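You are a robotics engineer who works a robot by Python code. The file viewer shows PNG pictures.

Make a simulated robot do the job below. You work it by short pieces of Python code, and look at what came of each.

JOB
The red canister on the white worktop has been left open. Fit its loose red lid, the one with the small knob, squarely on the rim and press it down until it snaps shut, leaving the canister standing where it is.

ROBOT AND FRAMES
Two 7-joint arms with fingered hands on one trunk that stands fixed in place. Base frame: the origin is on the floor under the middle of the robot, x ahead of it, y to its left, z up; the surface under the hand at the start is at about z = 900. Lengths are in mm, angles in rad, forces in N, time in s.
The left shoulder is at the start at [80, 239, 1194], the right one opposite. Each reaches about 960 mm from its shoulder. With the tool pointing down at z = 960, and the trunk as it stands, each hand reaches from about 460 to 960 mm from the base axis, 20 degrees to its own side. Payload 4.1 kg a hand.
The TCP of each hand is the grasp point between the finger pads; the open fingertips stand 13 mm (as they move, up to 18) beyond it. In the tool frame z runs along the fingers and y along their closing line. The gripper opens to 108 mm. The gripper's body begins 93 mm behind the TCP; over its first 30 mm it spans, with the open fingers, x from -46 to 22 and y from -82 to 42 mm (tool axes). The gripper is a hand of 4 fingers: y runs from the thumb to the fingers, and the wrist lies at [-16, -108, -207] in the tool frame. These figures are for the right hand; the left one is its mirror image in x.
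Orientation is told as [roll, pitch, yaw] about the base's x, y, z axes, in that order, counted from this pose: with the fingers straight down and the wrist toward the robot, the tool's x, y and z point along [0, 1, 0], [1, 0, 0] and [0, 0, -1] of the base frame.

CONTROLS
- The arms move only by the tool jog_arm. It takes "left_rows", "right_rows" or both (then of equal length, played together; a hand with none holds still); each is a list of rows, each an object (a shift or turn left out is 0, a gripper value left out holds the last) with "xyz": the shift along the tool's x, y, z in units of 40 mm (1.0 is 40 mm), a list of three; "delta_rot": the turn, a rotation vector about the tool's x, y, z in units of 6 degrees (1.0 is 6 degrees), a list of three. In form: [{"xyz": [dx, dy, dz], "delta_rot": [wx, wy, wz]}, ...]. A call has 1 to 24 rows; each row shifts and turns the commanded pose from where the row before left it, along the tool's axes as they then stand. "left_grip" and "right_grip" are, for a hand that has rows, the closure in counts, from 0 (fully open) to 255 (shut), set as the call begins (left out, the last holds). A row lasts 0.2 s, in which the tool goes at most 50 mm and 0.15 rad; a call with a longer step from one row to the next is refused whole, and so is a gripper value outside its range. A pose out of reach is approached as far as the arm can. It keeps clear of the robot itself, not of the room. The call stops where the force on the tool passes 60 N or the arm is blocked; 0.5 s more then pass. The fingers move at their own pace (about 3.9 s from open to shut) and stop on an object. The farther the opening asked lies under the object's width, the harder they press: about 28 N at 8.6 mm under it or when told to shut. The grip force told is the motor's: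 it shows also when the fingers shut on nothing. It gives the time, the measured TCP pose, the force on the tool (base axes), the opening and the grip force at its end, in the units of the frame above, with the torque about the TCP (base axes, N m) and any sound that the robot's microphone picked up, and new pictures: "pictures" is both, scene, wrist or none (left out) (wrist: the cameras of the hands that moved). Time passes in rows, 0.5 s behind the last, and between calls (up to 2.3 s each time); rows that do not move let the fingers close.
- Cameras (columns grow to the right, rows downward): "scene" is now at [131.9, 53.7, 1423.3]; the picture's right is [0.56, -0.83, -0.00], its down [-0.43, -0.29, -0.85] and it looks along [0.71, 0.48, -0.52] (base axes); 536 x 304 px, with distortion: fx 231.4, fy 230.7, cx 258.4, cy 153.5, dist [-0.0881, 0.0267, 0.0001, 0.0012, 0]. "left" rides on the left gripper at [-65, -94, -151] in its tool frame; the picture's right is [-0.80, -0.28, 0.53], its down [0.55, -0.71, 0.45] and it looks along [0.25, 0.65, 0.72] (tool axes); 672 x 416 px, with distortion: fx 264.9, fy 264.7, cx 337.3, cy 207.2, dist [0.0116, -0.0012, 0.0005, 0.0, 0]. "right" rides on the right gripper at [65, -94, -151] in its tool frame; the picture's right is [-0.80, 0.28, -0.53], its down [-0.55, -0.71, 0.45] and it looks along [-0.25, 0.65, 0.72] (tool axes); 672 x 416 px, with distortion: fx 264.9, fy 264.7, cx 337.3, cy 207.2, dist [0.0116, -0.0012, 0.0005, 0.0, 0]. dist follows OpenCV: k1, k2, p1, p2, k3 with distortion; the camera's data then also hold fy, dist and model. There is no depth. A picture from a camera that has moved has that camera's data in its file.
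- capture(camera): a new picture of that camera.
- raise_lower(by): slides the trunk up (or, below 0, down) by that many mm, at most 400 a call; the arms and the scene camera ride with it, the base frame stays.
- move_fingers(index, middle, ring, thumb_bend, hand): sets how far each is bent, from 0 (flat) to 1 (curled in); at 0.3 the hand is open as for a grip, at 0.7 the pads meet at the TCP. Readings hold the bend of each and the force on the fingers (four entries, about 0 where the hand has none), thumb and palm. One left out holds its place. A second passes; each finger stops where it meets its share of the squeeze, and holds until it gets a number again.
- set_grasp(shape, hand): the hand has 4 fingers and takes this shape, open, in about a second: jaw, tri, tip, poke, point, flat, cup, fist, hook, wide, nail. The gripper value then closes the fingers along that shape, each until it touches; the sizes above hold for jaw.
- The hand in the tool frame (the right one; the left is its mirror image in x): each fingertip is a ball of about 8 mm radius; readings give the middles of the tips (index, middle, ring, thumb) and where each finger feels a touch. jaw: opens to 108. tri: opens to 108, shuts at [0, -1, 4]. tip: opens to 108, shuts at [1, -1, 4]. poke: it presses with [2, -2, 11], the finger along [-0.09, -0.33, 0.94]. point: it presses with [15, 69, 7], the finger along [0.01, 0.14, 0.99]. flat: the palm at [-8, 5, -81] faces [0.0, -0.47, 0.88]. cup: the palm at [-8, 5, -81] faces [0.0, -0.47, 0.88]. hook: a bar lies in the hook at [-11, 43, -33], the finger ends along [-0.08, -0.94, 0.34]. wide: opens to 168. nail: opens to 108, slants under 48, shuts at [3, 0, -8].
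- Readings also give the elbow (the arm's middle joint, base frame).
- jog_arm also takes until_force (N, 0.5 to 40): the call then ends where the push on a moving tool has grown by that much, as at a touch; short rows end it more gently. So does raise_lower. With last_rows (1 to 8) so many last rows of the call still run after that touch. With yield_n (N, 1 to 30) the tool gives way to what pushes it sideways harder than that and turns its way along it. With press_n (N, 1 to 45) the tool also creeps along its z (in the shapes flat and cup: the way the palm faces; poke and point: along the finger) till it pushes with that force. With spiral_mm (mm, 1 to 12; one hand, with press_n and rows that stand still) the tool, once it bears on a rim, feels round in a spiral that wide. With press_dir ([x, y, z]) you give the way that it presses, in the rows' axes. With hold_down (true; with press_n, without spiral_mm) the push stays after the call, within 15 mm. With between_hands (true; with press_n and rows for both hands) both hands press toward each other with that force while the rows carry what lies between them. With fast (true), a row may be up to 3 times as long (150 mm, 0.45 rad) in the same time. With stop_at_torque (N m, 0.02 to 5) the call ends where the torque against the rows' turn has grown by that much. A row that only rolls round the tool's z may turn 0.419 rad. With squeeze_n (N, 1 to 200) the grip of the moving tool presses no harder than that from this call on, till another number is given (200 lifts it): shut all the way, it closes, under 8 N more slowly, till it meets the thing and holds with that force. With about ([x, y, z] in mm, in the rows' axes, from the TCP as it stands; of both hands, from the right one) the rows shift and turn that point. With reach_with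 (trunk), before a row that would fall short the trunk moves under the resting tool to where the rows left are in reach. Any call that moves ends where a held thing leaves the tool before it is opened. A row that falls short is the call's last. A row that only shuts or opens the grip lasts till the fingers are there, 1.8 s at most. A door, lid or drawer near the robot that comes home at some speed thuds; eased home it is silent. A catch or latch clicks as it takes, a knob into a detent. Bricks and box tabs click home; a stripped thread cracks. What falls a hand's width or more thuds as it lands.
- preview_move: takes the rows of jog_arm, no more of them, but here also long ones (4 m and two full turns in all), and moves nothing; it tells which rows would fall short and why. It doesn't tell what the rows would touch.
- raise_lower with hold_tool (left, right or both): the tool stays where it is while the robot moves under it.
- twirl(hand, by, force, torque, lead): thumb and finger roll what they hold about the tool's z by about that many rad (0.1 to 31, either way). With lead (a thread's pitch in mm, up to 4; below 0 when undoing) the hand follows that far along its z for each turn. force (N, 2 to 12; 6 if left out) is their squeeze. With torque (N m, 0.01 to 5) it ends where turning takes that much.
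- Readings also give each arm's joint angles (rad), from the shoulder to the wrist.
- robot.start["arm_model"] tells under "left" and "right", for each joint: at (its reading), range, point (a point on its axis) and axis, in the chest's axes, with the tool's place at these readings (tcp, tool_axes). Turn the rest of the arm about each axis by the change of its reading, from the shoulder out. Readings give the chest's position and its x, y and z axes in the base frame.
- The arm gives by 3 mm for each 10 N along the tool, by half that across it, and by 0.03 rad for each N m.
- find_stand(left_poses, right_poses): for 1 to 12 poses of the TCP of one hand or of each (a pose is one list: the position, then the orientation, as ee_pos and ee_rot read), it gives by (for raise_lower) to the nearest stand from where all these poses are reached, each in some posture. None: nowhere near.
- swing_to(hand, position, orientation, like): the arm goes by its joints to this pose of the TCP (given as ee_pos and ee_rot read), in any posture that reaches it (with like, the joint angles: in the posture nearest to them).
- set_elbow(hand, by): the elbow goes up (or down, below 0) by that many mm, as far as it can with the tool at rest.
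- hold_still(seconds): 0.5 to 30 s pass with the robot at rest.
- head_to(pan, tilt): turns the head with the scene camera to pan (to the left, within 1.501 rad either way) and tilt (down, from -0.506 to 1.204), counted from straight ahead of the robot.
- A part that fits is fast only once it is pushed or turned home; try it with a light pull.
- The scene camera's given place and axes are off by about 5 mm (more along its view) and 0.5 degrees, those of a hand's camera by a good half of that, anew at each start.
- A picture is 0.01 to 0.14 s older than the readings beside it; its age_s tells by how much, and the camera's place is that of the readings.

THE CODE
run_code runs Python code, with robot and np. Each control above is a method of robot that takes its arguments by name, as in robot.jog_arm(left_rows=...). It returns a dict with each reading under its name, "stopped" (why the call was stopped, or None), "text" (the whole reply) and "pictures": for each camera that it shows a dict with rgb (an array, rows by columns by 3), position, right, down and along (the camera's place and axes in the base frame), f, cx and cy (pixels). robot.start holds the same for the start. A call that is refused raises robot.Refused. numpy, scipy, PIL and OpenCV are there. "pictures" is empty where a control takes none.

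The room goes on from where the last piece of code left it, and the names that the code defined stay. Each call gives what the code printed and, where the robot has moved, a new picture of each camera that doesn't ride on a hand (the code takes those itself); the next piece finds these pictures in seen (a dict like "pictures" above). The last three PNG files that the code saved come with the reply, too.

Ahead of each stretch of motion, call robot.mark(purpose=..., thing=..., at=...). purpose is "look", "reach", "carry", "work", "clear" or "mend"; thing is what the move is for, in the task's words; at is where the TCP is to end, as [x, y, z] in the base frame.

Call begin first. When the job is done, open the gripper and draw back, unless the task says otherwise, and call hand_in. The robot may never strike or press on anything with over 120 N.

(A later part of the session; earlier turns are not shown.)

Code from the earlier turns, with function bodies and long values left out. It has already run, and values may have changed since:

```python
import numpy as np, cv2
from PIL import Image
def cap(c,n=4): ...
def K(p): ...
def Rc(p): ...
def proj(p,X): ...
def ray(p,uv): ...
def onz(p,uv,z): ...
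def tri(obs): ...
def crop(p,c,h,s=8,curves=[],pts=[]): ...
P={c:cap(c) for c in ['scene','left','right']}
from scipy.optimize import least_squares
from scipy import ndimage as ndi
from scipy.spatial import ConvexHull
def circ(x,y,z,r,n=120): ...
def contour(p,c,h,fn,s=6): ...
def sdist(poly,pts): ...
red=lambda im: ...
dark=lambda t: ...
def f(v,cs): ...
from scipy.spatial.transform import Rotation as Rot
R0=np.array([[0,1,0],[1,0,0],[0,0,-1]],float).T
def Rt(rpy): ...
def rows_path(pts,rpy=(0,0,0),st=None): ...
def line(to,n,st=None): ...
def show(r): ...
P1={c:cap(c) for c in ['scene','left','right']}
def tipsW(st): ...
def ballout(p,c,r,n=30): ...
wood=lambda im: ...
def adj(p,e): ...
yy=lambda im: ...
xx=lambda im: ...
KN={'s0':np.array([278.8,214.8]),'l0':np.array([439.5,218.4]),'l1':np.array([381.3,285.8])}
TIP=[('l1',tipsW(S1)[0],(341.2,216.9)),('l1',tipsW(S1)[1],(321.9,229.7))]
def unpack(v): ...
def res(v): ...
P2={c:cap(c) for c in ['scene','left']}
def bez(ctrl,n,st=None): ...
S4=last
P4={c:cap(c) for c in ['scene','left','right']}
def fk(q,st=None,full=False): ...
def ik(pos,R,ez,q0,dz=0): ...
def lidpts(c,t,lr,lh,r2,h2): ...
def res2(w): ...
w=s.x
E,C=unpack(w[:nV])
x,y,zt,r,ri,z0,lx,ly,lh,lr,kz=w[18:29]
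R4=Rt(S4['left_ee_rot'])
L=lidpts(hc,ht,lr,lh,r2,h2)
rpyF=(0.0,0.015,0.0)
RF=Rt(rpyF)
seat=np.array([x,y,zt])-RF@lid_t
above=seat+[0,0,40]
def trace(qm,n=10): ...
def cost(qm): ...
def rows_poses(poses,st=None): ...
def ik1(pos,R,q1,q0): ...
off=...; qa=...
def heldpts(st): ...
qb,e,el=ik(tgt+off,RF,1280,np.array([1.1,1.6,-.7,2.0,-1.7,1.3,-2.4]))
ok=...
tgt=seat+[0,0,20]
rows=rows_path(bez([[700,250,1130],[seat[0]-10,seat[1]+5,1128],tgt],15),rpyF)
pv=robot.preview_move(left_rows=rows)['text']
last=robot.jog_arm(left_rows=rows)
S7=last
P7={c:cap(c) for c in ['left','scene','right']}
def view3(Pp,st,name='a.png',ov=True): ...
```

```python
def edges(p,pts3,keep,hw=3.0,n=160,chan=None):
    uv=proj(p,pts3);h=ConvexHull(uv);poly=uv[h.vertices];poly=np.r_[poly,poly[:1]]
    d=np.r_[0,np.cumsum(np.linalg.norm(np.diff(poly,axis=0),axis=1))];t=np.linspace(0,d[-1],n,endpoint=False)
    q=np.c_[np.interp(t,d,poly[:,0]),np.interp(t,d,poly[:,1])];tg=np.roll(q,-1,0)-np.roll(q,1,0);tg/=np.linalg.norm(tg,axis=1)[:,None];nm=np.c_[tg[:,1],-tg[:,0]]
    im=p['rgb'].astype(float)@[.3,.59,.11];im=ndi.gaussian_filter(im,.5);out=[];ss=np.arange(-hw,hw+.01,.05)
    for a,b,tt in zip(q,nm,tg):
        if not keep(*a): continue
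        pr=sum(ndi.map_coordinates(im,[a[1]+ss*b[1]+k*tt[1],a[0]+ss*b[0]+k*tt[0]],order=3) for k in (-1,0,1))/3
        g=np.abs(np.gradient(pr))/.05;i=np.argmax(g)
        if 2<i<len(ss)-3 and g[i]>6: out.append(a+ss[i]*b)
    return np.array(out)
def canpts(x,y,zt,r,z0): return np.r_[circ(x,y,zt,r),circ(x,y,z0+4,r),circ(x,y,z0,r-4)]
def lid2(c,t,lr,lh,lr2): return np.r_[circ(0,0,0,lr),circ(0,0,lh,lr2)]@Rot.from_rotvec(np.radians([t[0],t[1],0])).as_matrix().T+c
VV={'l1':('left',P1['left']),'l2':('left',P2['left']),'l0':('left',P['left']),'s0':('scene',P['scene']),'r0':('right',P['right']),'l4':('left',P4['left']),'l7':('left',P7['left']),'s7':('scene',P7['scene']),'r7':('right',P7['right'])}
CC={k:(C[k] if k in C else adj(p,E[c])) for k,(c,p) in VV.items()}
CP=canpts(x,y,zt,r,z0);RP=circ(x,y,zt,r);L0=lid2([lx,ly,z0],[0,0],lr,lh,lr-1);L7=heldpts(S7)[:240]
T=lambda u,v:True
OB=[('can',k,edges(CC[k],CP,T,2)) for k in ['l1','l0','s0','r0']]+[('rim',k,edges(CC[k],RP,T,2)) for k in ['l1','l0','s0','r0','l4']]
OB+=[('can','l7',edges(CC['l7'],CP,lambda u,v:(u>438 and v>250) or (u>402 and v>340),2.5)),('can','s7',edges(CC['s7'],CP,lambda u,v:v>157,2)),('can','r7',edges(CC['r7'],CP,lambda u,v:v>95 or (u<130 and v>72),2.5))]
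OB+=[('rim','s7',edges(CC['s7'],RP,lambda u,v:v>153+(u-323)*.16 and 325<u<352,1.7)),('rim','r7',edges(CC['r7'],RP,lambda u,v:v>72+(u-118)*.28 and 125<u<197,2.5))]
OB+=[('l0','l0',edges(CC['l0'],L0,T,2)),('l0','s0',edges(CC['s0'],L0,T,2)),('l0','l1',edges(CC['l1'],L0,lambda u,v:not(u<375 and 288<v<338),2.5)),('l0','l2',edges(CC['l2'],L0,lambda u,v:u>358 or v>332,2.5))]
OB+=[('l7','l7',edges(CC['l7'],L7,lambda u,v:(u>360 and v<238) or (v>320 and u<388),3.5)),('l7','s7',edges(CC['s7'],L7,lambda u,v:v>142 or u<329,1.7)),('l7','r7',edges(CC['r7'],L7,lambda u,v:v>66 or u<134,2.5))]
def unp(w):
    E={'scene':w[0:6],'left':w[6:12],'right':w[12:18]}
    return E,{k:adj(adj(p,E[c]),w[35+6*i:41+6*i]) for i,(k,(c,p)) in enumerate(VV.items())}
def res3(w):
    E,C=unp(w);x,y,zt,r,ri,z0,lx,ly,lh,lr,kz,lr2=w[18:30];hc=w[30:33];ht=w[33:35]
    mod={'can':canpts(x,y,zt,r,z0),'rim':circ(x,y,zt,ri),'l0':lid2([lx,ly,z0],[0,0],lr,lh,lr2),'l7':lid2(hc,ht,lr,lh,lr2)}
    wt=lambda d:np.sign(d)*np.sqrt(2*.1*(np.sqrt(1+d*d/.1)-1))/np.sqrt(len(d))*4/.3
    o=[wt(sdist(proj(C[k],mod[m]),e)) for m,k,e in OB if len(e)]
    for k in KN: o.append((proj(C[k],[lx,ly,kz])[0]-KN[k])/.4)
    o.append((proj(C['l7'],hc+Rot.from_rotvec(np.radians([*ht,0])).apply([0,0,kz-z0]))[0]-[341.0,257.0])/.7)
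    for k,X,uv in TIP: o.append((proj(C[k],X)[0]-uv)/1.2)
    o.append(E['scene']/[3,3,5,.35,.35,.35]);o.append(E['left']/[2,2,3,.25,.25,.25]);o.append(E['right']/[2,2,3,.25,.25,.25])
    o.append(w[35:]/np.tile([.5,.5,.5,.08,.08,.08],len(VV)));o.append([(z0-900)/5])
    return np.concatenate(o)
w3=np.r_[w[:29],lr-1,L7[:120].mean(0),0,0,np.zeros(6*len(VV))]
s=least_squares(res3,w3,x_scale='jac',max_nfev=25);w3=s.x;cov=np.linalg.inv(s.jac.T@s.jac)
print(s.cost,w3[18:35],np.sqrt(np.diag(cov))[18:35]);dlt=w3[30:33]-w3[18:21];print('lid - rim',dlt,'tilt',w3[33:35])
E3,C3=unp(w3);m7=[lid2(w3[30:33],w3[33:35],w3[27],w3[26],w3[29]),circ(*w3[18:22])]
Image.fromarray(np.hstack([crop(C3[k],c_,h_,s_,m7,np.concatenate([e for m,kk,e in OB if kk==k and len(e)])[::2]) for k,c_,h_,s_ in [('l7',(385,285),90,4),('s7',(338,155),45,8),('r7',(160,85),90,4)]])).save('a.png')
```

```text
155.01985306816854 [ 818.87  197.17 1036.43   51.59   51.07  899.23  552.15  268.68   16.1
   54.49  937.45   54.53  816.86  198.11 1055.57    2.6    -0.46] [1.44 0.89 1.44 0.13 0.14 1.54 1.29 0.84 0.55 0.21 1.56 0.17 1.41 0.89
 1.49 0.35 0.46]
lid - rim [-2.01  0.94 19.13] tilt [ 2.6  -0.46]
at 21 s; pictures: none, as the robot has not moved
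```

View /workdir/runs/start0/a.png

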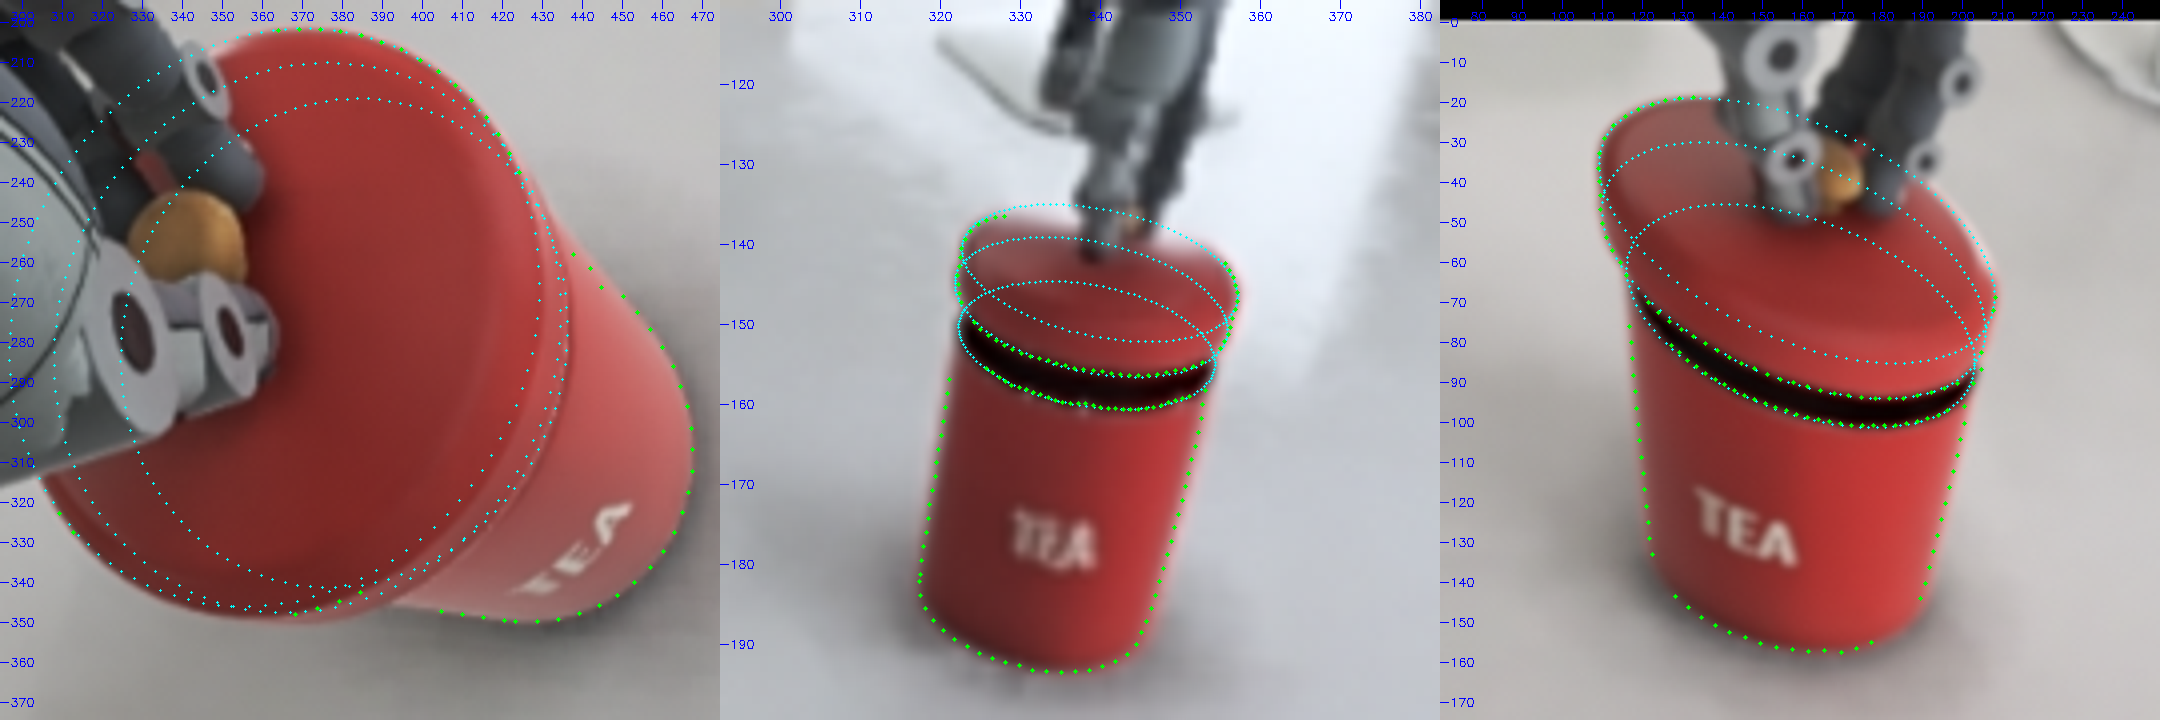

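```python
def edges_c(p,pts3,keep,hw=5.0,n=160):
    uv=proj(p,pts3);h=ConvexHull(uv);poly=uv[h.vertices];poly=np.r_[poly,poly[:1]]
    d=np.r_[0,np.cumsum(np.linalg.norm(np.diff(poly,axis=0),axis=1))];t=np.linspace(0,d[-1],n,endpoint=False)
    q=np.c_[np.interp(t,d,poly[:,0]),np.interp(t,d,poly[:,1])];tg=np.roll(q,-1,0)-np.roll(q,1,0);tg/=np.linalg.norm(tg,axis=1)[:,None];nm=np.c_[tg[:,1],-tg[:,0]]
    im=p['rgb'][...,1].astype(float);out=[];ss=np.arange(-hw,hw+.01,.05)
    for a,b,tt in zip(q,nm,tg):
        if not keep(*a): continue
        pr=sum(ndi.map_coordinates(im,[a[1]+ss*b[1]+k*tt[1],a[0]+ss*b[0]+k*tt[0]],order=3) for k in (-1,0,1))/3
        g=np.gradient(pr)/.05
        pk=[i for i in range(2,len(ss)-2) if g[i]>=g[i-1] and g[i]>=g[i+1] and g[i]>max(7,.4*g.max())]
        if pk: out.append(a+ss[pk[-1]]*b)
    return np.array(out)
e7=edges_c(CC['l7'],L7,lambda u,v:(u>360 and v<238) or (v>320 and u<388))
# thin dark line where the lid's lower edge ends
im=ndi.gaussian_filter(P7['left']['rgb'].astype(float).sum(2),.5);uv=proj(CC['l7'],L7[:120]);cen=uv.mean(0);dl=[]
for a in uv:
    if a[0]>428 and 262<a[1]<300:
        b=(a-cen)/np.linalg.norm(a-cen);ss=np.arange(-2.5,2.5,.05);pr=ndi.map_coordinates(im,[a[1]+ss*b[1],a[0]+ss*b[0]],order=3);dl.append(a+(ss[np.argmin(pr)]-.2)*b)
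OB=[o for o in OB if not (o[0] in('l7','l0') and o[1] in('l7','l1','l2'))]
OB+=[('l7','l7',np.r_[e7,dl]),('l0','l1',edges_c(CC['l1'],L0,lambda u,v:not(u<375 and 288<v<338))),('l0','l2',edges_c(CC['l2'],L0,lambda u,v:u>358 or v>332))]
s=least_squares(res3,w3,x_scale='jac',max_nfev=25);w3=s.x;cov=np.linalg.inv(s.jac.T@s.jac)
print(s.cost,w3[18:35],np.sqrt(np.diag(cov))[18:35]);dlt=w3[30:33]-w3[18:21];print('lid - rim',dlt,'tilt',w3[33:35]);print(w3[35:].reshape(-1,6))
E3,C3=unp(w3);m7=[lid2(w3[30:33],w3[33:35],w3[27],w3[26],w3[29]),circ(*w3[18:22])]
pts=lambda k:np.concatenate([e for m,kk,e in OB if kk==k and len(e)])
Image.fromarray(np.hstack([crop(C3['l7'],(385,285),90,5,m7,pts('l7')),crop(C3['l2'],(385,285),90,5,[lid2([w3[24],w3[25],w3[23]],[0,0],w3[27],w3[26],w3[29])],pts('l2'))])).save('c1.png')
```

```text
314.8344462880554 [ 818.92  197.14 1036.23   51.59   51.05  898.85  551.51  268.35   17.65
   54.07  938.74   54.28  816.14  197.71 1055.1     1.91    0.01] [1.45 0.89 1.45 0.13 0.14 1.55 1.29 0.84 0.63 0.23 1.57 0.18 1.41 0.9
 1.5  0.37 0.49]
lid - rim [-2.78  0.58 18.87] tilt [1.91 0.01]
[[ 0.1  -0.12 -0.55 -0.1  -0.01  0.  ]
 [-0.59  0.53 -0.37  0.04  0.05 -0.01]
 [ 0.51  0.24  0.1   0.1  -0.11 -0.  ]
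 [ 0.05 -0.09  0.02 -0.03 -0.01  0.01]
 [ 0.06  0.08 -0.36 -0.08 -0.01 -0.02]
 [-0.3  -0.41  0.38 -0.02  0.04 -0.  ]
 [ 0.32 -0.03  0.55 -0.04  0.04 -0.02]
 [-0.04  0.1  -0.05  0.02  0.01 -0.01]
 [-0.11  0.06  0.27  0.03 -0.01  0.01]]
at 21 s; pictures: c1.png
```

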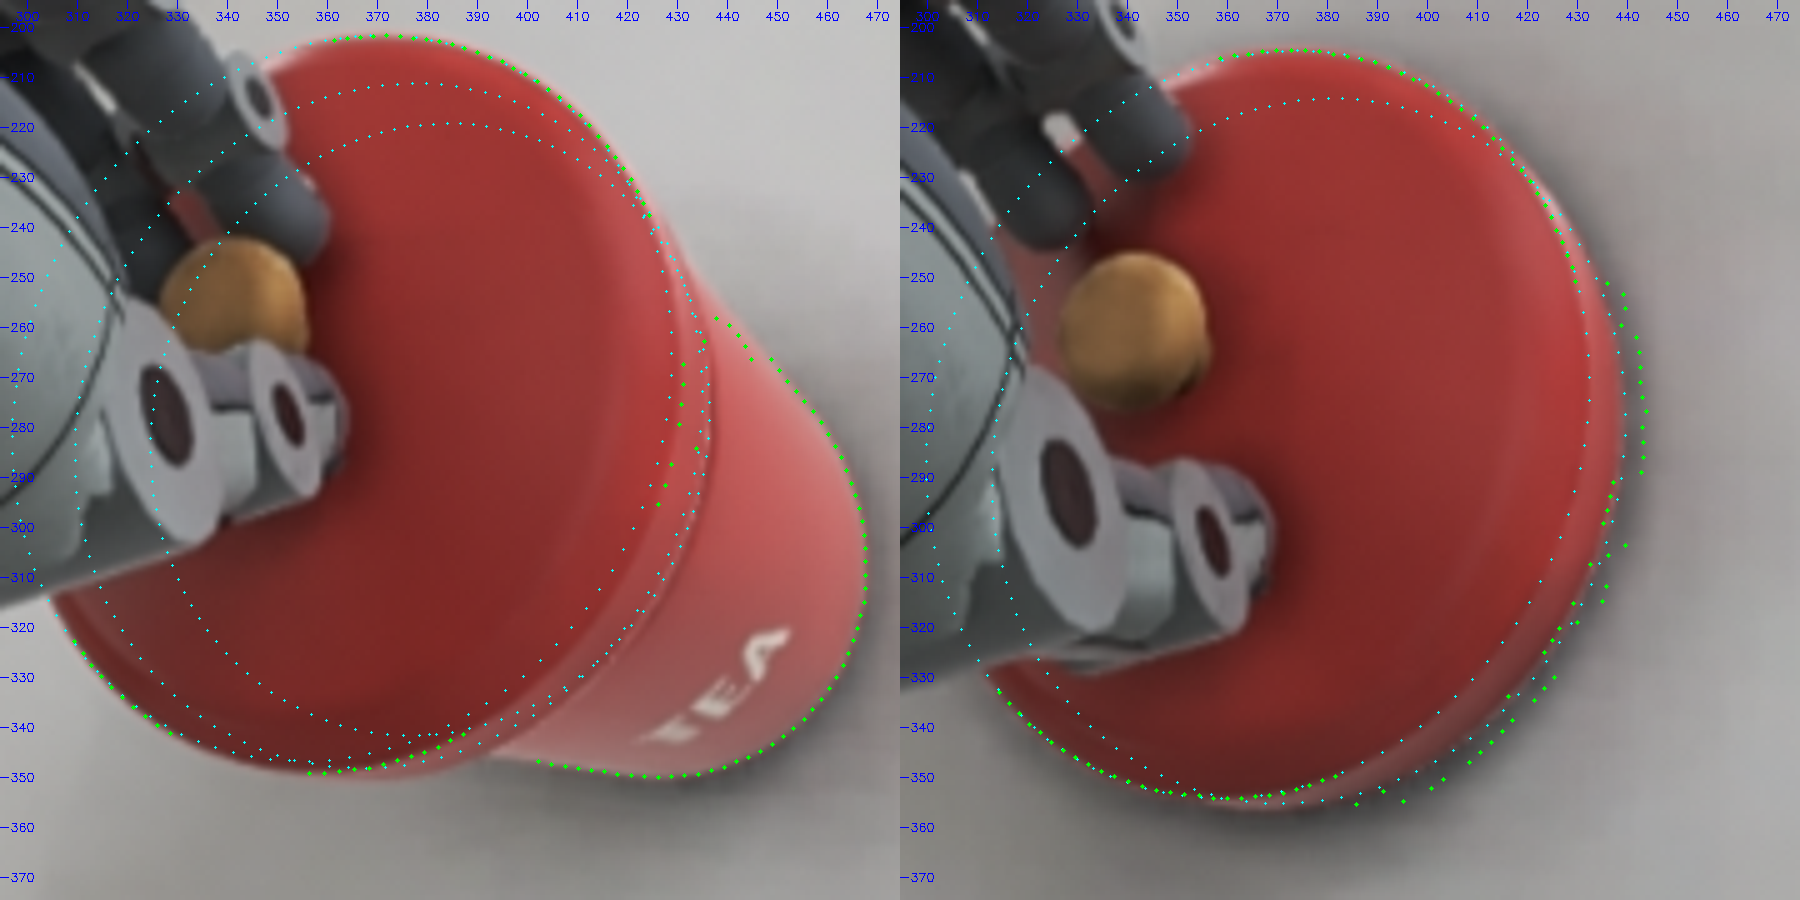

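```python
def edges_r(p,pts3,keep,hw=6.0):
    q=dict(p);a=p['rgb'].astype(float);g=ndi.gaussian_filter(-np.clip(a[...,0]-a[...,1],0,60),.5)*2;q['rgb']=np.dstack([g,g,g]);return edges_c(q,pts3,keep,hw)
im=ndi.gaussian_filter(P7['left']['rgb'].astype(float).sum(2),.4);dl=[]
for a in np.array([(436.8,281.6),(436.4,270.6),(433.6,298.6),(427,313.6),(418.6,325.6),(410.6,333),(400.6,340.6)]): dl+= [a,a]
L0b=lid2([w3[24],w3[25],w3[23]],[0,0],w3[27],w3[26],w3[29])
OB=[o for o in OB if not (o[0] in('l7','l0') and o[1] in('l7','l1','l2','l0'))]
OB+=[('l7','l7',np.r_[edges_r(C3['l7'],m7[0],lambda u,v:(u>360 and v<238) or (v>320 and u<388)),dl]),('l0','l1',edges_r(C3['l1'],L0b,lambda u,v:not(u<375 and 288<v<338) and not(u<388 and v<260))),('l0','l2',edges_r(C3['l2'],L0b,lambda u,v:u>360 or v>332))]
s=least_squares(res3,w3,x_scale='jac',max_nfev=25);w3=s.x;cov=np.linalg.inv(s.jac.T@s.jac)
print(s.cost,w3[18:35],np.sqrt(np.diag(cov))[18:35]);dlt=w3[30:33]-w3[18:21];print('lid - rim',dlt,'tilt',w3[33:35]);print(w3[35:].reshape(-1,6))
E3,C3=unp(w3);m7=[lid2(w3[30:33],w3[33:35],w3[27],w3[26],w3[29]),circ(*w3[18:22])]
Image.fromarray(np.hstack([crop(C3['l7'],(385,285),90,5,m7,pts('l7')),crop(C3['l2'],(385,285),90,5,[lid2([w3[24],w3[25],w3[23]],[0,0],w3[27],w3[26],w3[29])],pts('l2'))])).save('c1.png')
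Image.fromarray(np.hstack([crop(C3[k],c_,h_,s_,m7) for k,c_,h_,s_ in [('s7',(338,150),25,16),('r7',(160,60),50,8)]])).save('c2.png')
```

```text
124.90919670888613 [ 817.35  197.18 1037.03   51.43   50.9   900.53  551.93  268.25   15.98
   54.95  938.33   54.74  814.51  197.2  1057.32    1.44   -0.54] [1.5  0.89 1.46 0.14 0.15 1.57 1.29 0.85 0.53 0.23 1.58 0.19 1.45 0.89
 1.5  0.34 0.45]
lid - rim [-2.84  0.02 20.29] tilt [ 1.44 -0.54]
[[ 0.19 -0.23 -0.29 -0.14  0.03  0.06]
 [-0.23  0.4  -0.07  0.02  0.02  0.  ]
 [ 0.36  0.36  0.07  0.07 -0.09 -0.06]
 [ 0.08 -0.1   0.07 -0.03 -0.    0.01]
 [ 0.02  0.06 -0.3  -0.08 -0.   -0.02]
 [-0.28 -0.23  0.32 -0.01  0.05 -0.  ]
 [-0.01 -0.09  0.06  0.04  0.   -0.04]
 [-0.05  0.11 -0.09  0.01  0.   -0.01]
 [-0.13  0.14  0.19  0.02 -0.01  0.02]]
at 21 s; pictures: c1.png, c2.png
```

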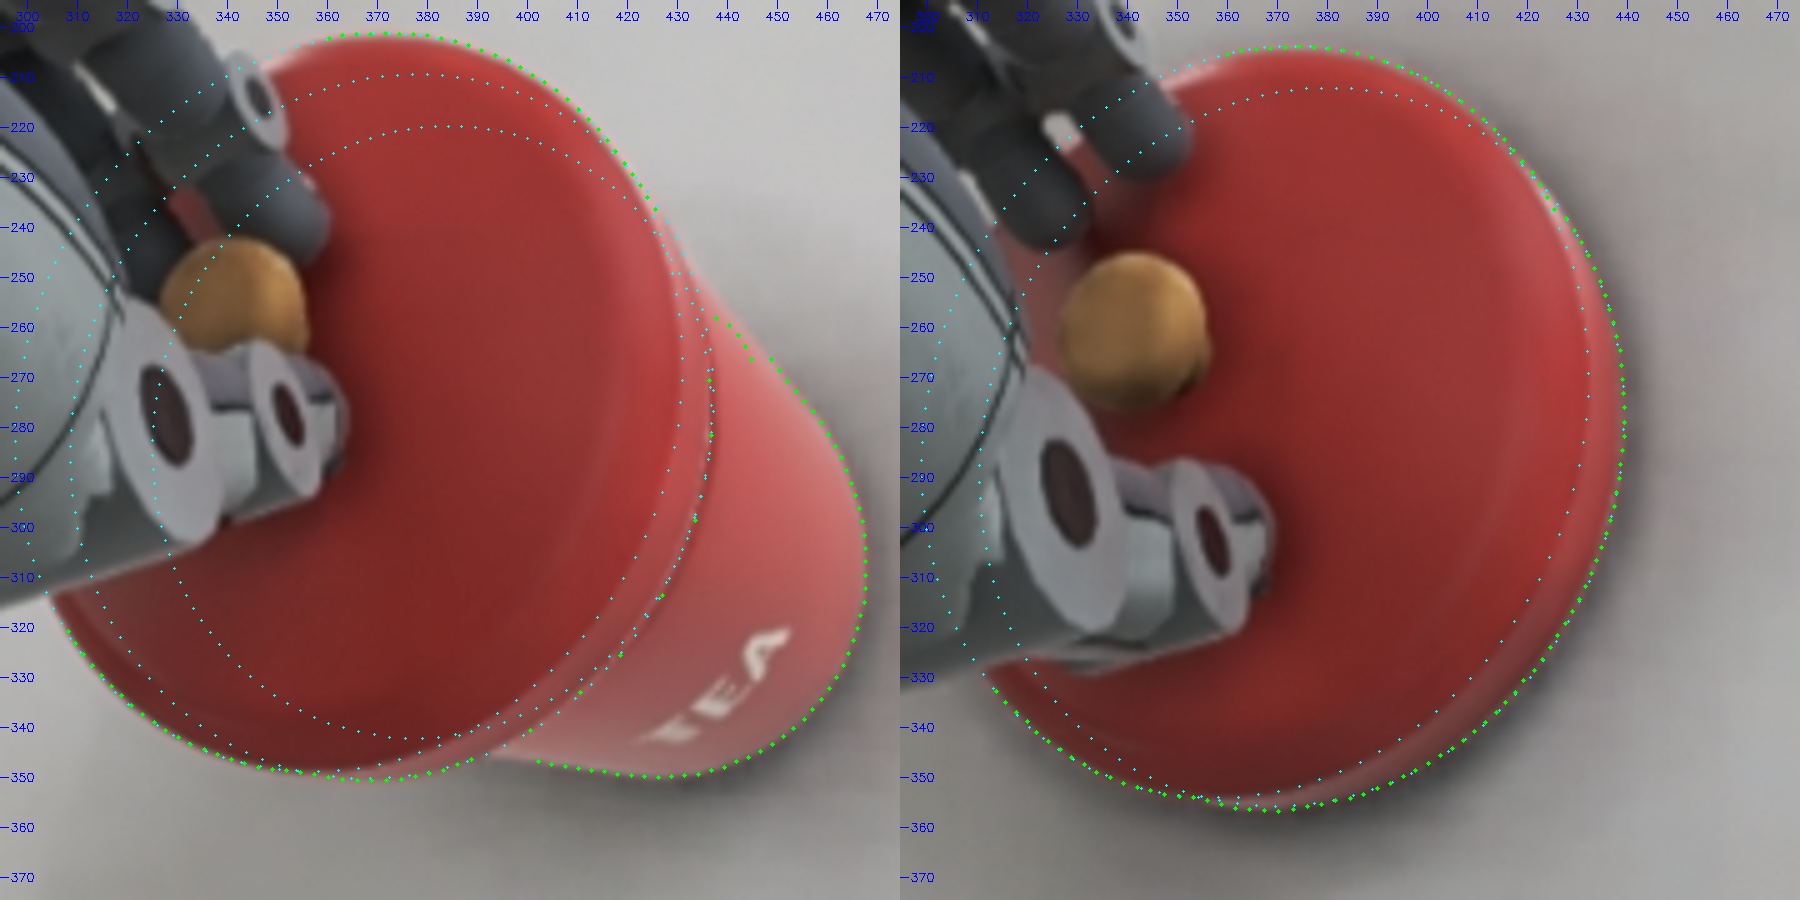

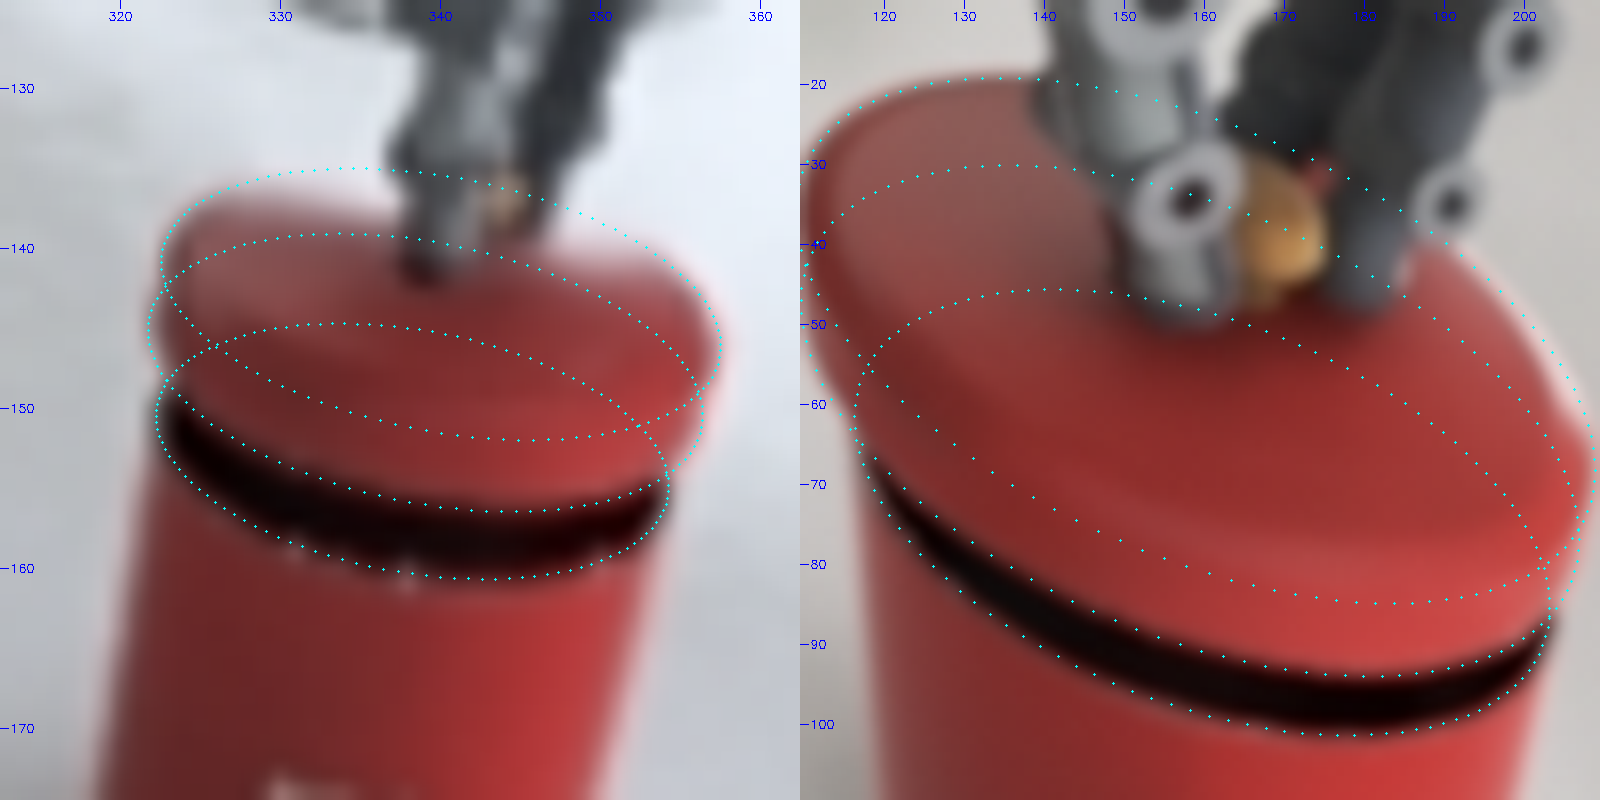

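```python
p7=np.array(last['left_ee_pos']);R7=Rt(last['left_ee_rot'])
dR=Rot.from_rotvec(np.radians([-1.3,.4,0])).as_matrix()
lev=np.array([0,0,-38.]);sh=np.array([2.4,-.2,0])+lev-dR@lev
rpy7=np.array(last['left_ee_rot']);rpyG=Rot.from_matrix(dR@R7@R0.T).as_euler('xyz');print(sh,rpyG)
ps=[(p7+sh*a-[0,0,12*a],rpy7+(rpyG-rpy7)*a) for a in (1/3,2/3,1)]+[(p7+sh-[0,0,12+2*i],rpyG) for i in range(1,15)]
robot.mark(purpose='carry',thing='red lid onto the canister rim',at=[817.5,196.5,1064])
last=robot.jog_arm(left_rows=rows_poses(ps),until_force=4);show(last);S8=last
P8={c:cap(c) for c in ['left','scene','right']}
def view(Pp,name):
    cv=[circ(*w3[18:22],40),circ(w3[18],w3[19],w3[23]+2,w3[21]-1,40)]
    Image.fromarray(np.hstack([crop(adj(Pp['left'],E3['left']),(385,285),90,4,cv),crop(adj(Pp['scene'],E3['scene']),(338,160),40,9,cv),crop(adj(Pp['right'],E3['right']),(160,90),90,4,cv)])).save(name)
view(P8,'d1.png')
```

```text
[ 2.67  0.66 -0.01] [-0.02  0.02 -0.  ]
time: 24.6
left_ee_pos: [816.9, 194.8, 1060.0]
left_ee_rot: [-0.025, 0.02, -0.002]
left_ft_force: [0.6, -0.1, -1.9]
left_wrist_torque: [0.03, -0.04, -0.01]
left_grip_width: 12.2
left_finger_force: 17.9
left_shape: tri
left_bend: [0.67, 0.66, 1.0, 0.65]
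left_finger forces: [12.5, 11.4, 0.1, 0.0, 17.4, 0.1]
left_fingertips: [[-9.7, 12.2, 4.5], [10.2, 13.1, 4.4], [27.5, -5.2, -71.4], [0.2, -15.0, 2.6]]
left_touch: [[-6.6, 9.6, 4.3], [8.1, 9.8, 3.1], -, [-0.4, -10.3, 3.1]]
left_joint angles: [1.368, 0.787, -0.876, 1.059, -2.049, 1.276, -2.63]
left_elbow: [438.6, 402.0, 1207.3]
left joints allow a turn about the tool's z of: [0.175, -1.396]
trunk travel left (down, up): [-699.0, 241.0]
chest position: [6.8, 0.0, 1192.0]
chest axes: [[1.0, 0.0, -0.0054], [0.0, 1.0, -0.0003], [0.0054, 0.0003, 1.0]]
head pan, tilt: [0.593, 0.543]
heard: snap
stopped in row 17 (left hand): the force on the tool changed by as much as was asked; the commanded pose now lies on the row's line, as far along as the tool got
at 25 s; pictures: scene
```

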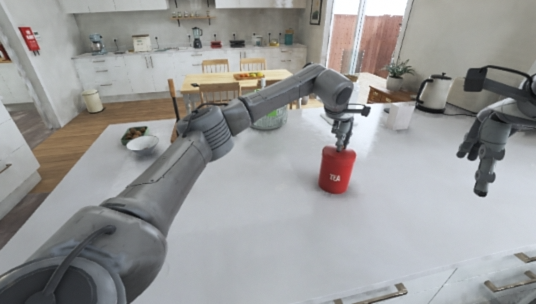

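View /workdir/runs/start0/d1.png

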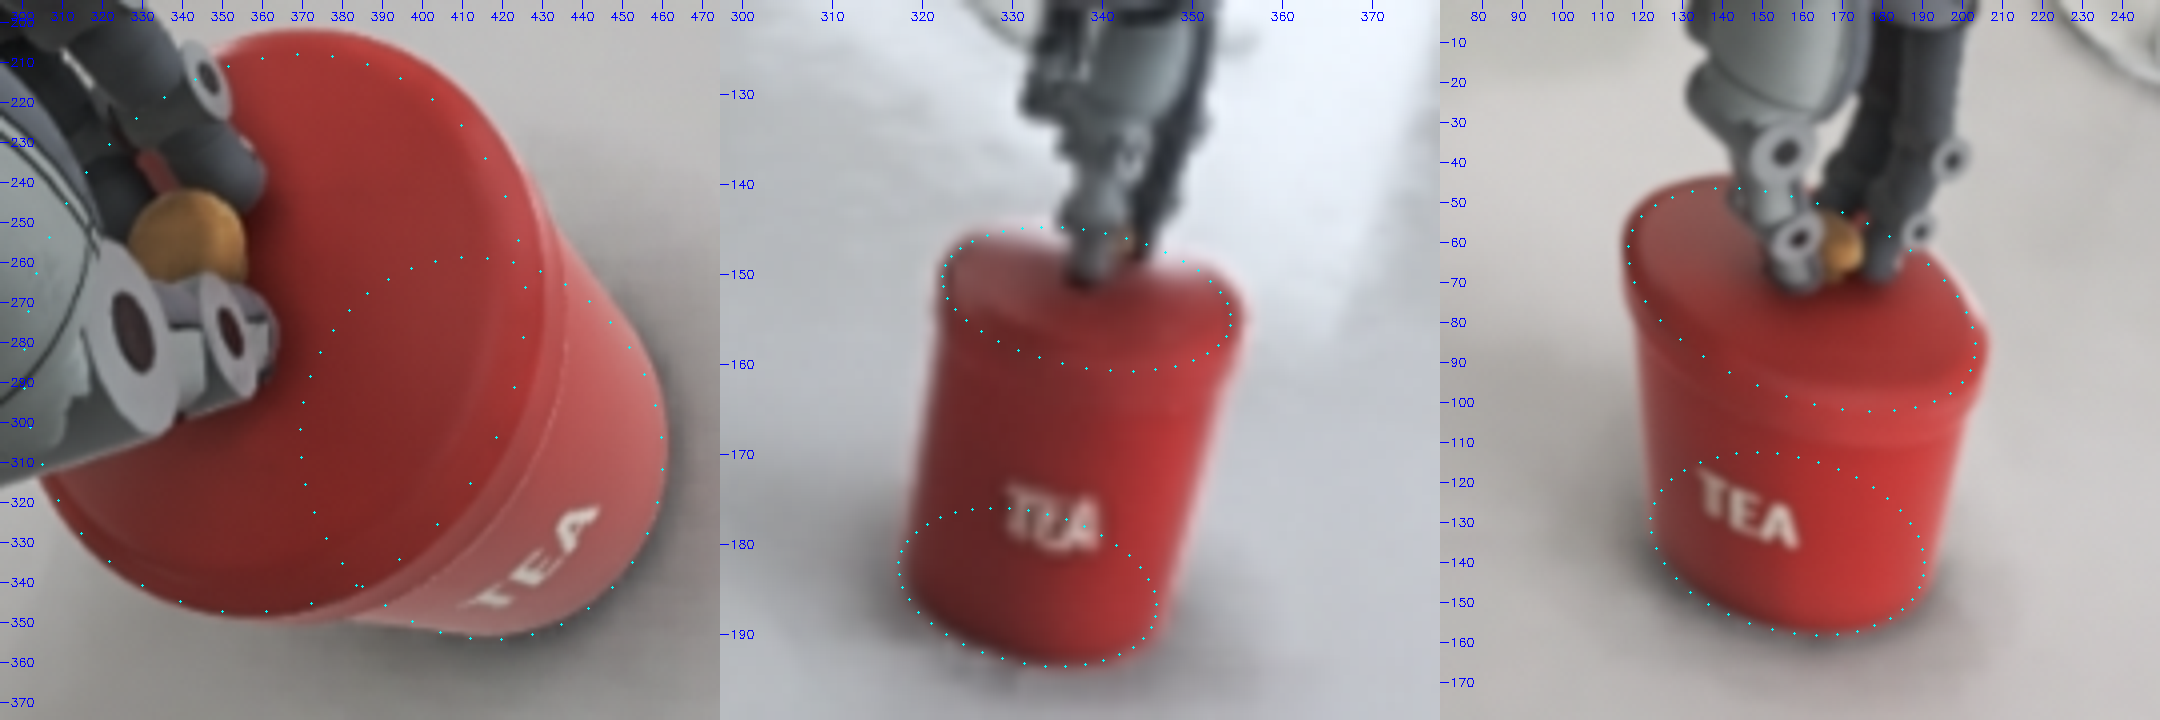

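```python
robot.mark(purpose='work',thing='red lid (press it home)',at=[817,195,1058])
dn=list(map(float,Rt(last['left_ee_rot']).T@[0,0,-1]))
last=robot.jog_arm(left_rows=[{'xyz':[0,0,0]}]*6,press_n=20,press_dir=dn);show(last);S9=last
P9={c:cap(c,2) for c in ['left','scene','right']}
view(P9,'d2.png');Image.open('d2.png').save('d3.png')
```

```text
time: 26.3
left_ee_pos: [816.5, 194.6, 1059.6]
left_ee_rot: [-0.027, 0.013, -0.003]
left_ft_force: [3.8, 2.2, 18.0]
left_mean force: [2.79, 1.64, 15.68]
left_wrist_torque: [0.02, -0.02, -0.04]
left_grip_width: 12.4
left_finger_force: 18.0
left_shape: tri
left_bend: [0.67, 0.66, 1.0, 0.65]
left_finger forces: [20.8, 15.1, 0.0, 0.0, 25.5, 0.0]
left_fingertips: [[-9.6, 13.0, 3.6], [9.0, 14.2, 3.8], [27.5, -5.2, -71.4], [0.1, -14.2, 2.8]]
left_touch: [[-5.7, 12.0, 8.6], [10.4, 10.8, 4.8], -, [-2.3, -11.5, 5.7]]
left_joint angles: [1.365, 0.784, -0.878, 1.051, -2.047, 1.267, -2.634]
left_elbow: [439.1, 398.1, 1204.9]
left joints allow a turn about the tool's z of: [0.175, -1.396]
trunk travel left (down, up): [-699.0, 241.0]
chest position: [2.3, -0.6, 1192.0]
chest axes: [[1.0, 0.0001, -0.003], [-0.0001, 1.0, -0.0001], [0.003, 0.0001, 1.0]]
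head pan, tilt: [0.593, 0.543]
at 26 s; pictures: scene
```

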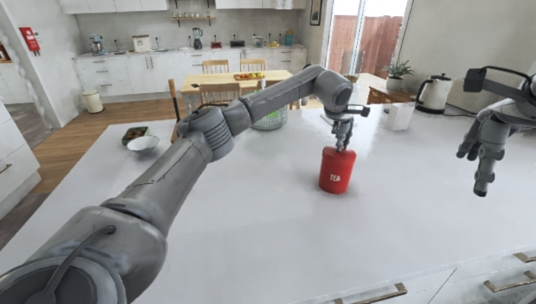

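```python
robot.mark(purpose='work',thing='red lid (light pull to check it holds)',at=[817,195,1062])
up=-np.array(dn)
last=robot.jog_arm(left_rows=[{'xyz':list(map(float,up*2.2/40))}]*4+[{'xyz':[0,0,0]}]*3);show(last);S10=last
P10={c:cap(c) for c in ['left','scene','right']}
def shift(a,b,box):
    x0,y0,x1,y1=box;A=cv2.cvtColor(a['rgb'],cv2.COLOR_RGB2GRAY).astype(np.float32);B=cv2.cvtColor(b['rgb'],cv2.COLOR_RGB2GRAY).astype(np.float32)
    Wm=np.array([[1,0,x0],[0,1,y0]],np.float32);_,Wm=cv2.findTransformECC(A[y0:y1,x0:x1],B,Wm,cv2.MOTION_TRANSLATION);return Wm[:,2]-[x0,y0]
print('right cam TEA',shift(P8['right'],P10['right'],(130,114,165,141)),'knob',shift(P8['right'],P10['right'],(150,50,185,75)),'backgr',shift(P8['right'],P10['right'],(220,2,280,32)))
print('left cam TEA',shift(P8['left'],P10['left'],(415,318,448,348)))
view(P10,'e1.png')
```

```text
time: 28.2
left_ee_pos: [816.5, 194.5, 1059.8]
left_ee_rot: [-0.021, 0.015, -0.001]
left_ft_force: [2.4, 0.7, 3.0]
left_mean force: [1.82, 0.04, 3.48]
left_wrist_torque: [0.01, -0.08, -0.03]
left_grip_width: 12.2
left_finger_force: 18.1
left_shape: tri
left_bend: [0.67, 0.66, 1.0, 0.66]
left_finger forces: [17.0, 13.3, 0.0, 0.0, 19.2, 0.1]
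left_fingertips: [[-9.6, 13.0, 3.6], [9.0, 13.4, 3.9], [27.5, -5.2, -71.4], [0.1, -14.2, 2.8]]
left_touch: [[-6.3, 11.7, 7.0], [9.8, 11.9, 3.9], -, [-1.3, -9.6, 2.6]]
left_joint angles: [1.368, 0.789, -0.883, 1.061, -2.047, 1.272, -2.627]
left_elbow: [437.8, 399.7, 1205.3]
left joints allow a turn about the tool's z of: [0.175, -1.396]
trunk travel left (down, up): [-699.0, 241.0]
chest position: [5.7, 0.8, 1192.8]
chest axes: [[1.0, 0.0, -0.0049], [0.0, 1.0, -0.0002], [0.0049, 0.0002, 1.0]]
head pan, tilt: [0.593, 0.543]
right cam TEA [0.31 0.23] knob [0.48 0.34] backgr [-0.24  0.13]
left cam TEA [-0.06 -0.53]
at 28 s; pictures: scene
```

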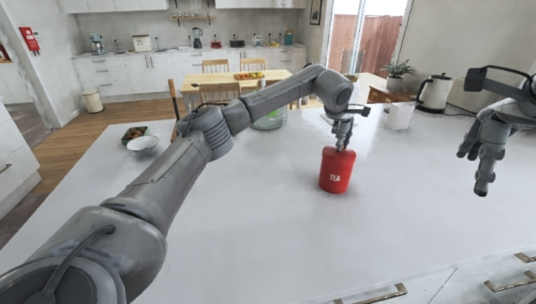

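View /workdir/runs/start0/e1.png

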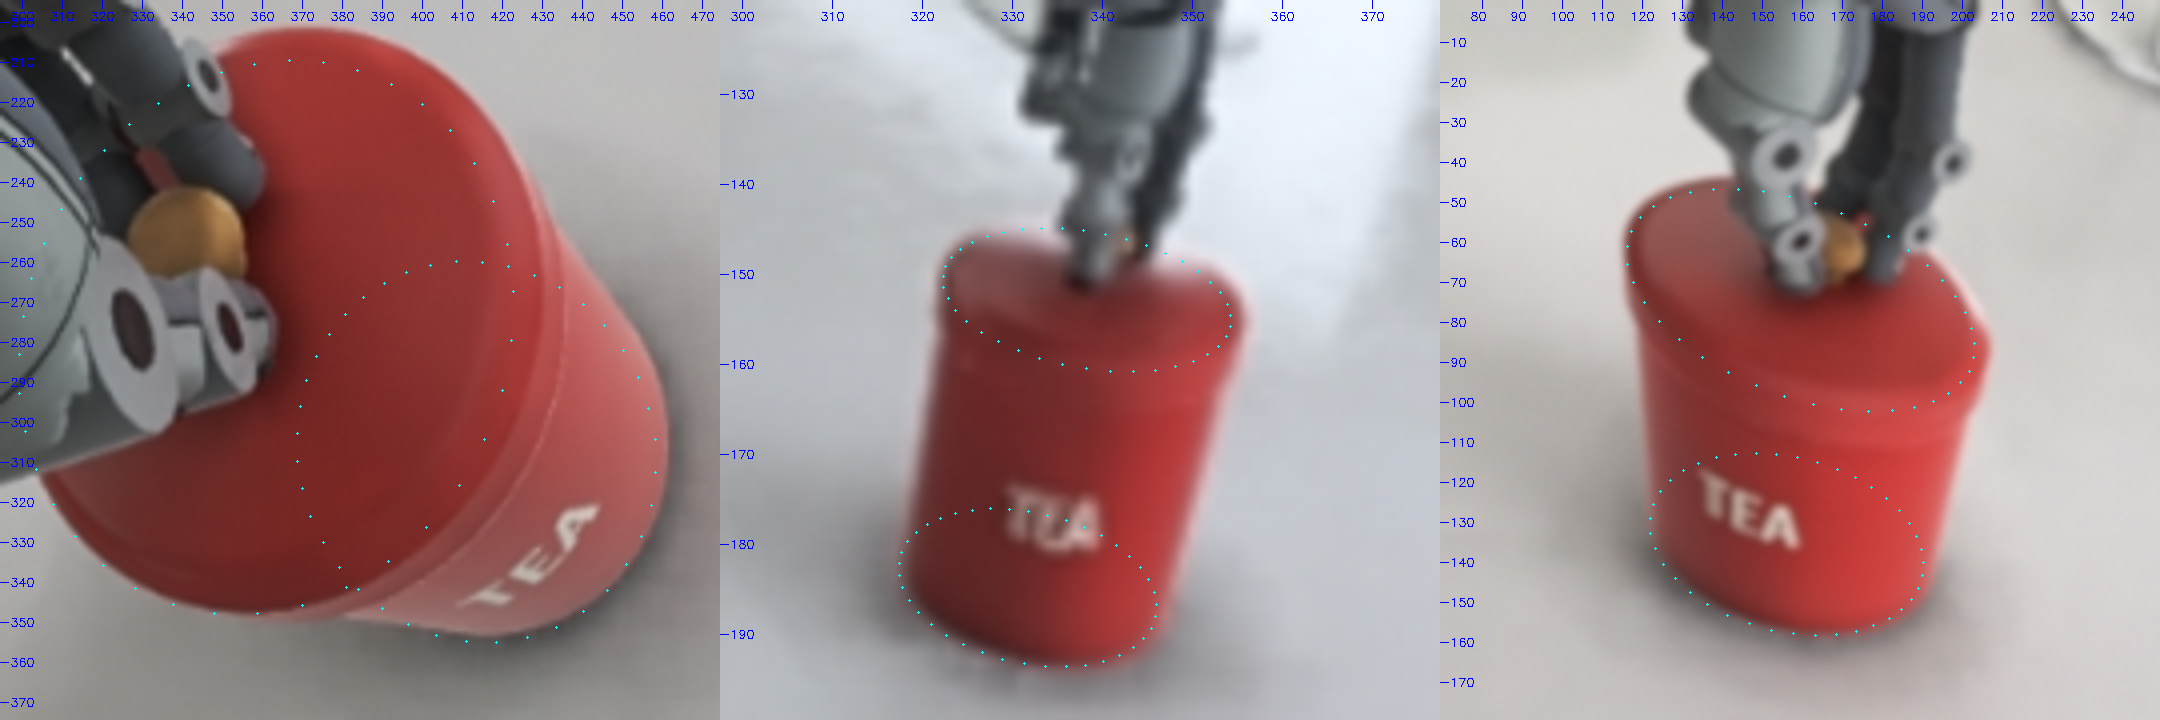

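```python
last=robot.jog_arm(left_rows=[{'xyz':list(map(float,up*2.4/40))}]*3+[{'xyz':[0,0,0]}]*3);show(last);S11=last
P11={c:cap(c) for c in ['left','scene','right']}
print('right cam TEA',shift(P10['right'],P11['right'],(130,114,165,141)),'knob',shift(P10['right'],P11['right'],(150,50,185,75)),'backgr',shift(P10['right'],P11['right'],(220,2,280,32)))
print('left cam TEA',shift(P10['left'],P11['left'],(415,318,448,348)))
view(P11,'f1.png')
```

```text
time: 29.9
left_ee_pos: [818.5, 194.7, 1064.3]
left_ee_rot: [-0.02, 0.021, -0.003]
left_ft_force: [-0.1, 0.3, 0.0]
left_mean force: [-0.2, -0.17, -0.97]
left_wrist_torque: [-0.03, -0.02, -0.02]
left_grip_width: 12.1
left_finger_force: 17.6
left_shape: tri
left_bend: [0.67, 0.66, 1.0, 0.66]
left_finger forces: [13.8, 12.2, 0.0, 0.0, 19.2, 0.0]
left_fingertips: [[-9.6, 13.0, 3.6], [9.0, 13.4, 3.9], [27.5, -5.2, -71.4], [0.1, -14.2, 2.8]]
left_touch: [[-6.2, 10.8, 4.7], [7.7, 10.7, 3.3], -, [-0.8, -10.2, 2.8]]
left_joint angles: [1.377, 0.787, -0.883, 1.051, -2.042, 1.279, -2.635]
left_elbow: [439.3, 397.6, 1210.3]
left joints allow a turn about the tool's z of: [0.175, -1.396]
trunk travel left (down, up): [-699.0, 241.0]
chest position: [6.0, 0.9, 1192.8]
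chest axes: [[1.0, 0.0, -0.0052], [0.0, 1.0, -0.0003], [0.0052, 0.0003, 1.0]]
head pan, tilt: [0.593, 0.543]
heard: pop
right cam TEA [-0.36 -0.11] knob [ 0.33 -2.88] backgr [ 0.09 -0.05]
left cam TEA [1.77 1.17]
at 30 s; pictures: scene
```

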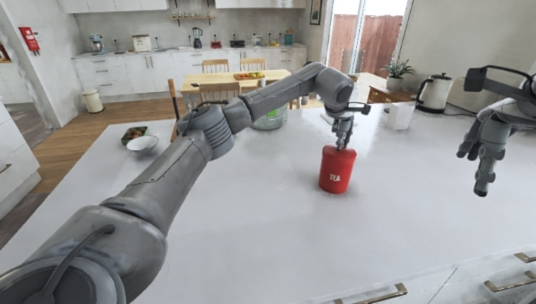

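```python
robot.mark(purpose='mend',thing='red lid (lift clear to seat it anew)',at=[818,195,1088])
up=Rt(last['left_ee_rot']).T@[0,0,1.]
last=robot.jog_arm(left_rows=[{'xyz':list(map(float,up*a/40))} for a in (4,6,8,6,3)]);show(last);S12=last
P12={c:cap(c) for c in ['left','scene','right']}
def measure(Pp,st,name,gap=True):
    Cs={c:adj(Pp[c],E3[c]) for c in Pp}
    Rn=Rt(st['left_ee_rot']);hc0=np.array(st['left_ee_pos'])+Rn@R7.T@(w3[30:33]-p7)
    ht0=w3[33:35]+np.degrees(Rot.from_matrix(Rn@R7.T).as_rotvec()[:2])
    x,y,zt,r,ri,z0,lx,ly,lh,lr,kz,lr2=w3[18:30]
    CP=canpts(x,y,zt,r,z0);RP=circ(x,y,zt,ri);Ln=lid2(hc0,ht0,lr,lh,lr2)
    ob=[('can','left',edges(Cs['left'],CP,lambda u,v:(u>440 and v>255) or (u>402 and v>342),2.5)),('can','scene',edges(Cs['scene'],CP,lambda u,v:v>165,2)),('can','right',edges(Cs['right'],CP,lambda u,v:v>105 or (u<130 and v>85),2.5))]
    ob+=[('lid','left',edges_r(Cs['left'],Ln,lambda u,v:(u>360 and v<232) or (v>320 and u<378)))]
    if gap:
        ob+=[('rim','scene',edges(Cs['scene'],RP,lambda u,v:v>153+(u-323)*.16 and 327<u<350,1.5)),('rim','right',edges(Cs['right'],RP,lambda u,v:v>72+(u-118)*.28 and 130<u<194,2.2))]
        ob+=[('lid','scene',edges(Cs['scene'],Ln,lambda u,v:v>143 or u<329,1.5)),('lid','right',edges(Cs['right'],Ln,lambda u,v:v>70 or u<134,2.2))]
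    else:
        ob+=[('lid','scene',edges(Cs['scene'],Ln,lambda u,v:(u<328 and v<154) or (u>354 and v>152),1.5)),('lid','right',edges(Cs['right'],Ln,lambda u,v:(u<136 and v<76) or (u>203 and v>82),2.2))]
    def un(u): return {c:adj(Cs[c],u[7+6*i:13+6*i]) for i,c in enumerate(Cs)}
    def f(u):
        C_=un(u);mod={'can':canpts(u[5],u[6],zt,r,z0),'rim':circ(u[5],u[6],zt,ri),'lid':lid2(u[:3],u[3:5],lr,lh,lr2)}
        wt=lambda d:np.sign(d)*np.sqrt(2*.1*(np.sqrt(1+d*d/.1)-1))/np.sqrt(len(d))*4/.3
        return np.concatenate([wt(sdist(proj(C_[k],mod[m]),e)) for m,k,e in ob if len(e)]+[u[7:]/np.tile([.5,.5,.5,.08,.08,.08],3)])
    s=least_squares(f,np.r_[hc0,ht0,x,y,np.zeros(18)],x_scale='jac');u=s.x
    print('can',u[5:7],'lid-rim',u[:3]-[u[5],u[6],zt],'tilt',u[3:5],'| by arm',hc0-[x,y,zt],ht0,'sd',np.sqrt(np.diag(np.linalg.inv(s.jac.T@s.jac)))[:5])
    C_=un(u);cv=[lid2(u[:3],u[3:5],lr,lh,lr2)[::2],circ(u[5],u[6],z0+2,r-1,40)]
    Image.fromarray(np.hstack([crop(C_['left'],(385,285),90,4,cv),crop(C_['scene'],(338,160),40,9,cv),crop(C_['right'],(160,90),90,4,cv)])).resize((1800,600)).save(name)
    return u
u12=measure(P12,S12,'g1.png')
u8=measure(P8,S8,'g2.png',False)
u9=measure(P9,S9,'g3.png',False)
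```

```text
time: 31.6
left_ee_pos: [817.6, 194.2, 1091.3]
left_ee_rot: [-0.02, 0.021, -0.005]
left_ft_force: [0.2, 1.3, -0.7]
left_wrist_torque: [0.0, -0.01, 0.03]
left_grip_width: 12.1
left_finger_force: 18.0
left_shape: tri
left_bend: [0.67, 0.66, 1.0, 0.66]
left_finger forces: [13.8, 12.2, 0.1, 0.0, 19.3, 0.0]
left_fingertips: [[-9.6, 13.0, 3.6], [9.0, 13.4, 3.9], [27.5, -5.2, -71.4], [0.1, -14.2, 2.8]]
left_touch: [[-6.9, 10.7, 5.0], [8.2, 11.1, 2.8], -, [-0.8, -10.3, 3.1]]
left_joint angles: [1.419, 0.792, -0.88, 1.035, -2.023, 1.312, -2.649]
left_elbow: [439.1, 394.6, 1225.2]
left joints allow a turn about the tool's z of: [0.175, -1.396]
trunk travel left (down, up): [-699.0, 241.0]
chest position: [6.0, 0.8, 1192.8]
chest axes: [[1.0, 0.0, -0.0052], [0.0, 1.0, -0.0003], [0.0052, 0.0003, 1.0]]
head pan, tilt: [0.593, 0.543]
can [818.89 194.69] lid-rim [ 0.77 -0.21 15.39] tilt [-0.03  0.21] | by arm [-0.25 -2.5  15.28] [ 0.24 -0.36] sd [0.48 0.46 0.36 0.31 0.37]
can [819.11 195.92] lid-rim [  0.92   0.59 -15.85] tilt [ 0.11 -0.36] | by arm [ -0.92  -2.1  -16.03] [-0.05 -0.42] sd [0.49 0.47 0.46 0.66 0.91]
can [817.58 195.14] lid-rim [  1.73   1.01 -17.41] tilt [ 1.12 -1.09] | by arm [ -1.04  -2.37 -16.43] [-0.16 -0.82] sd [0.49 0.47 0.46 0.57 0.83]
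at 32 s; pictures: scene, g1.png, g2.png, g3.png
```

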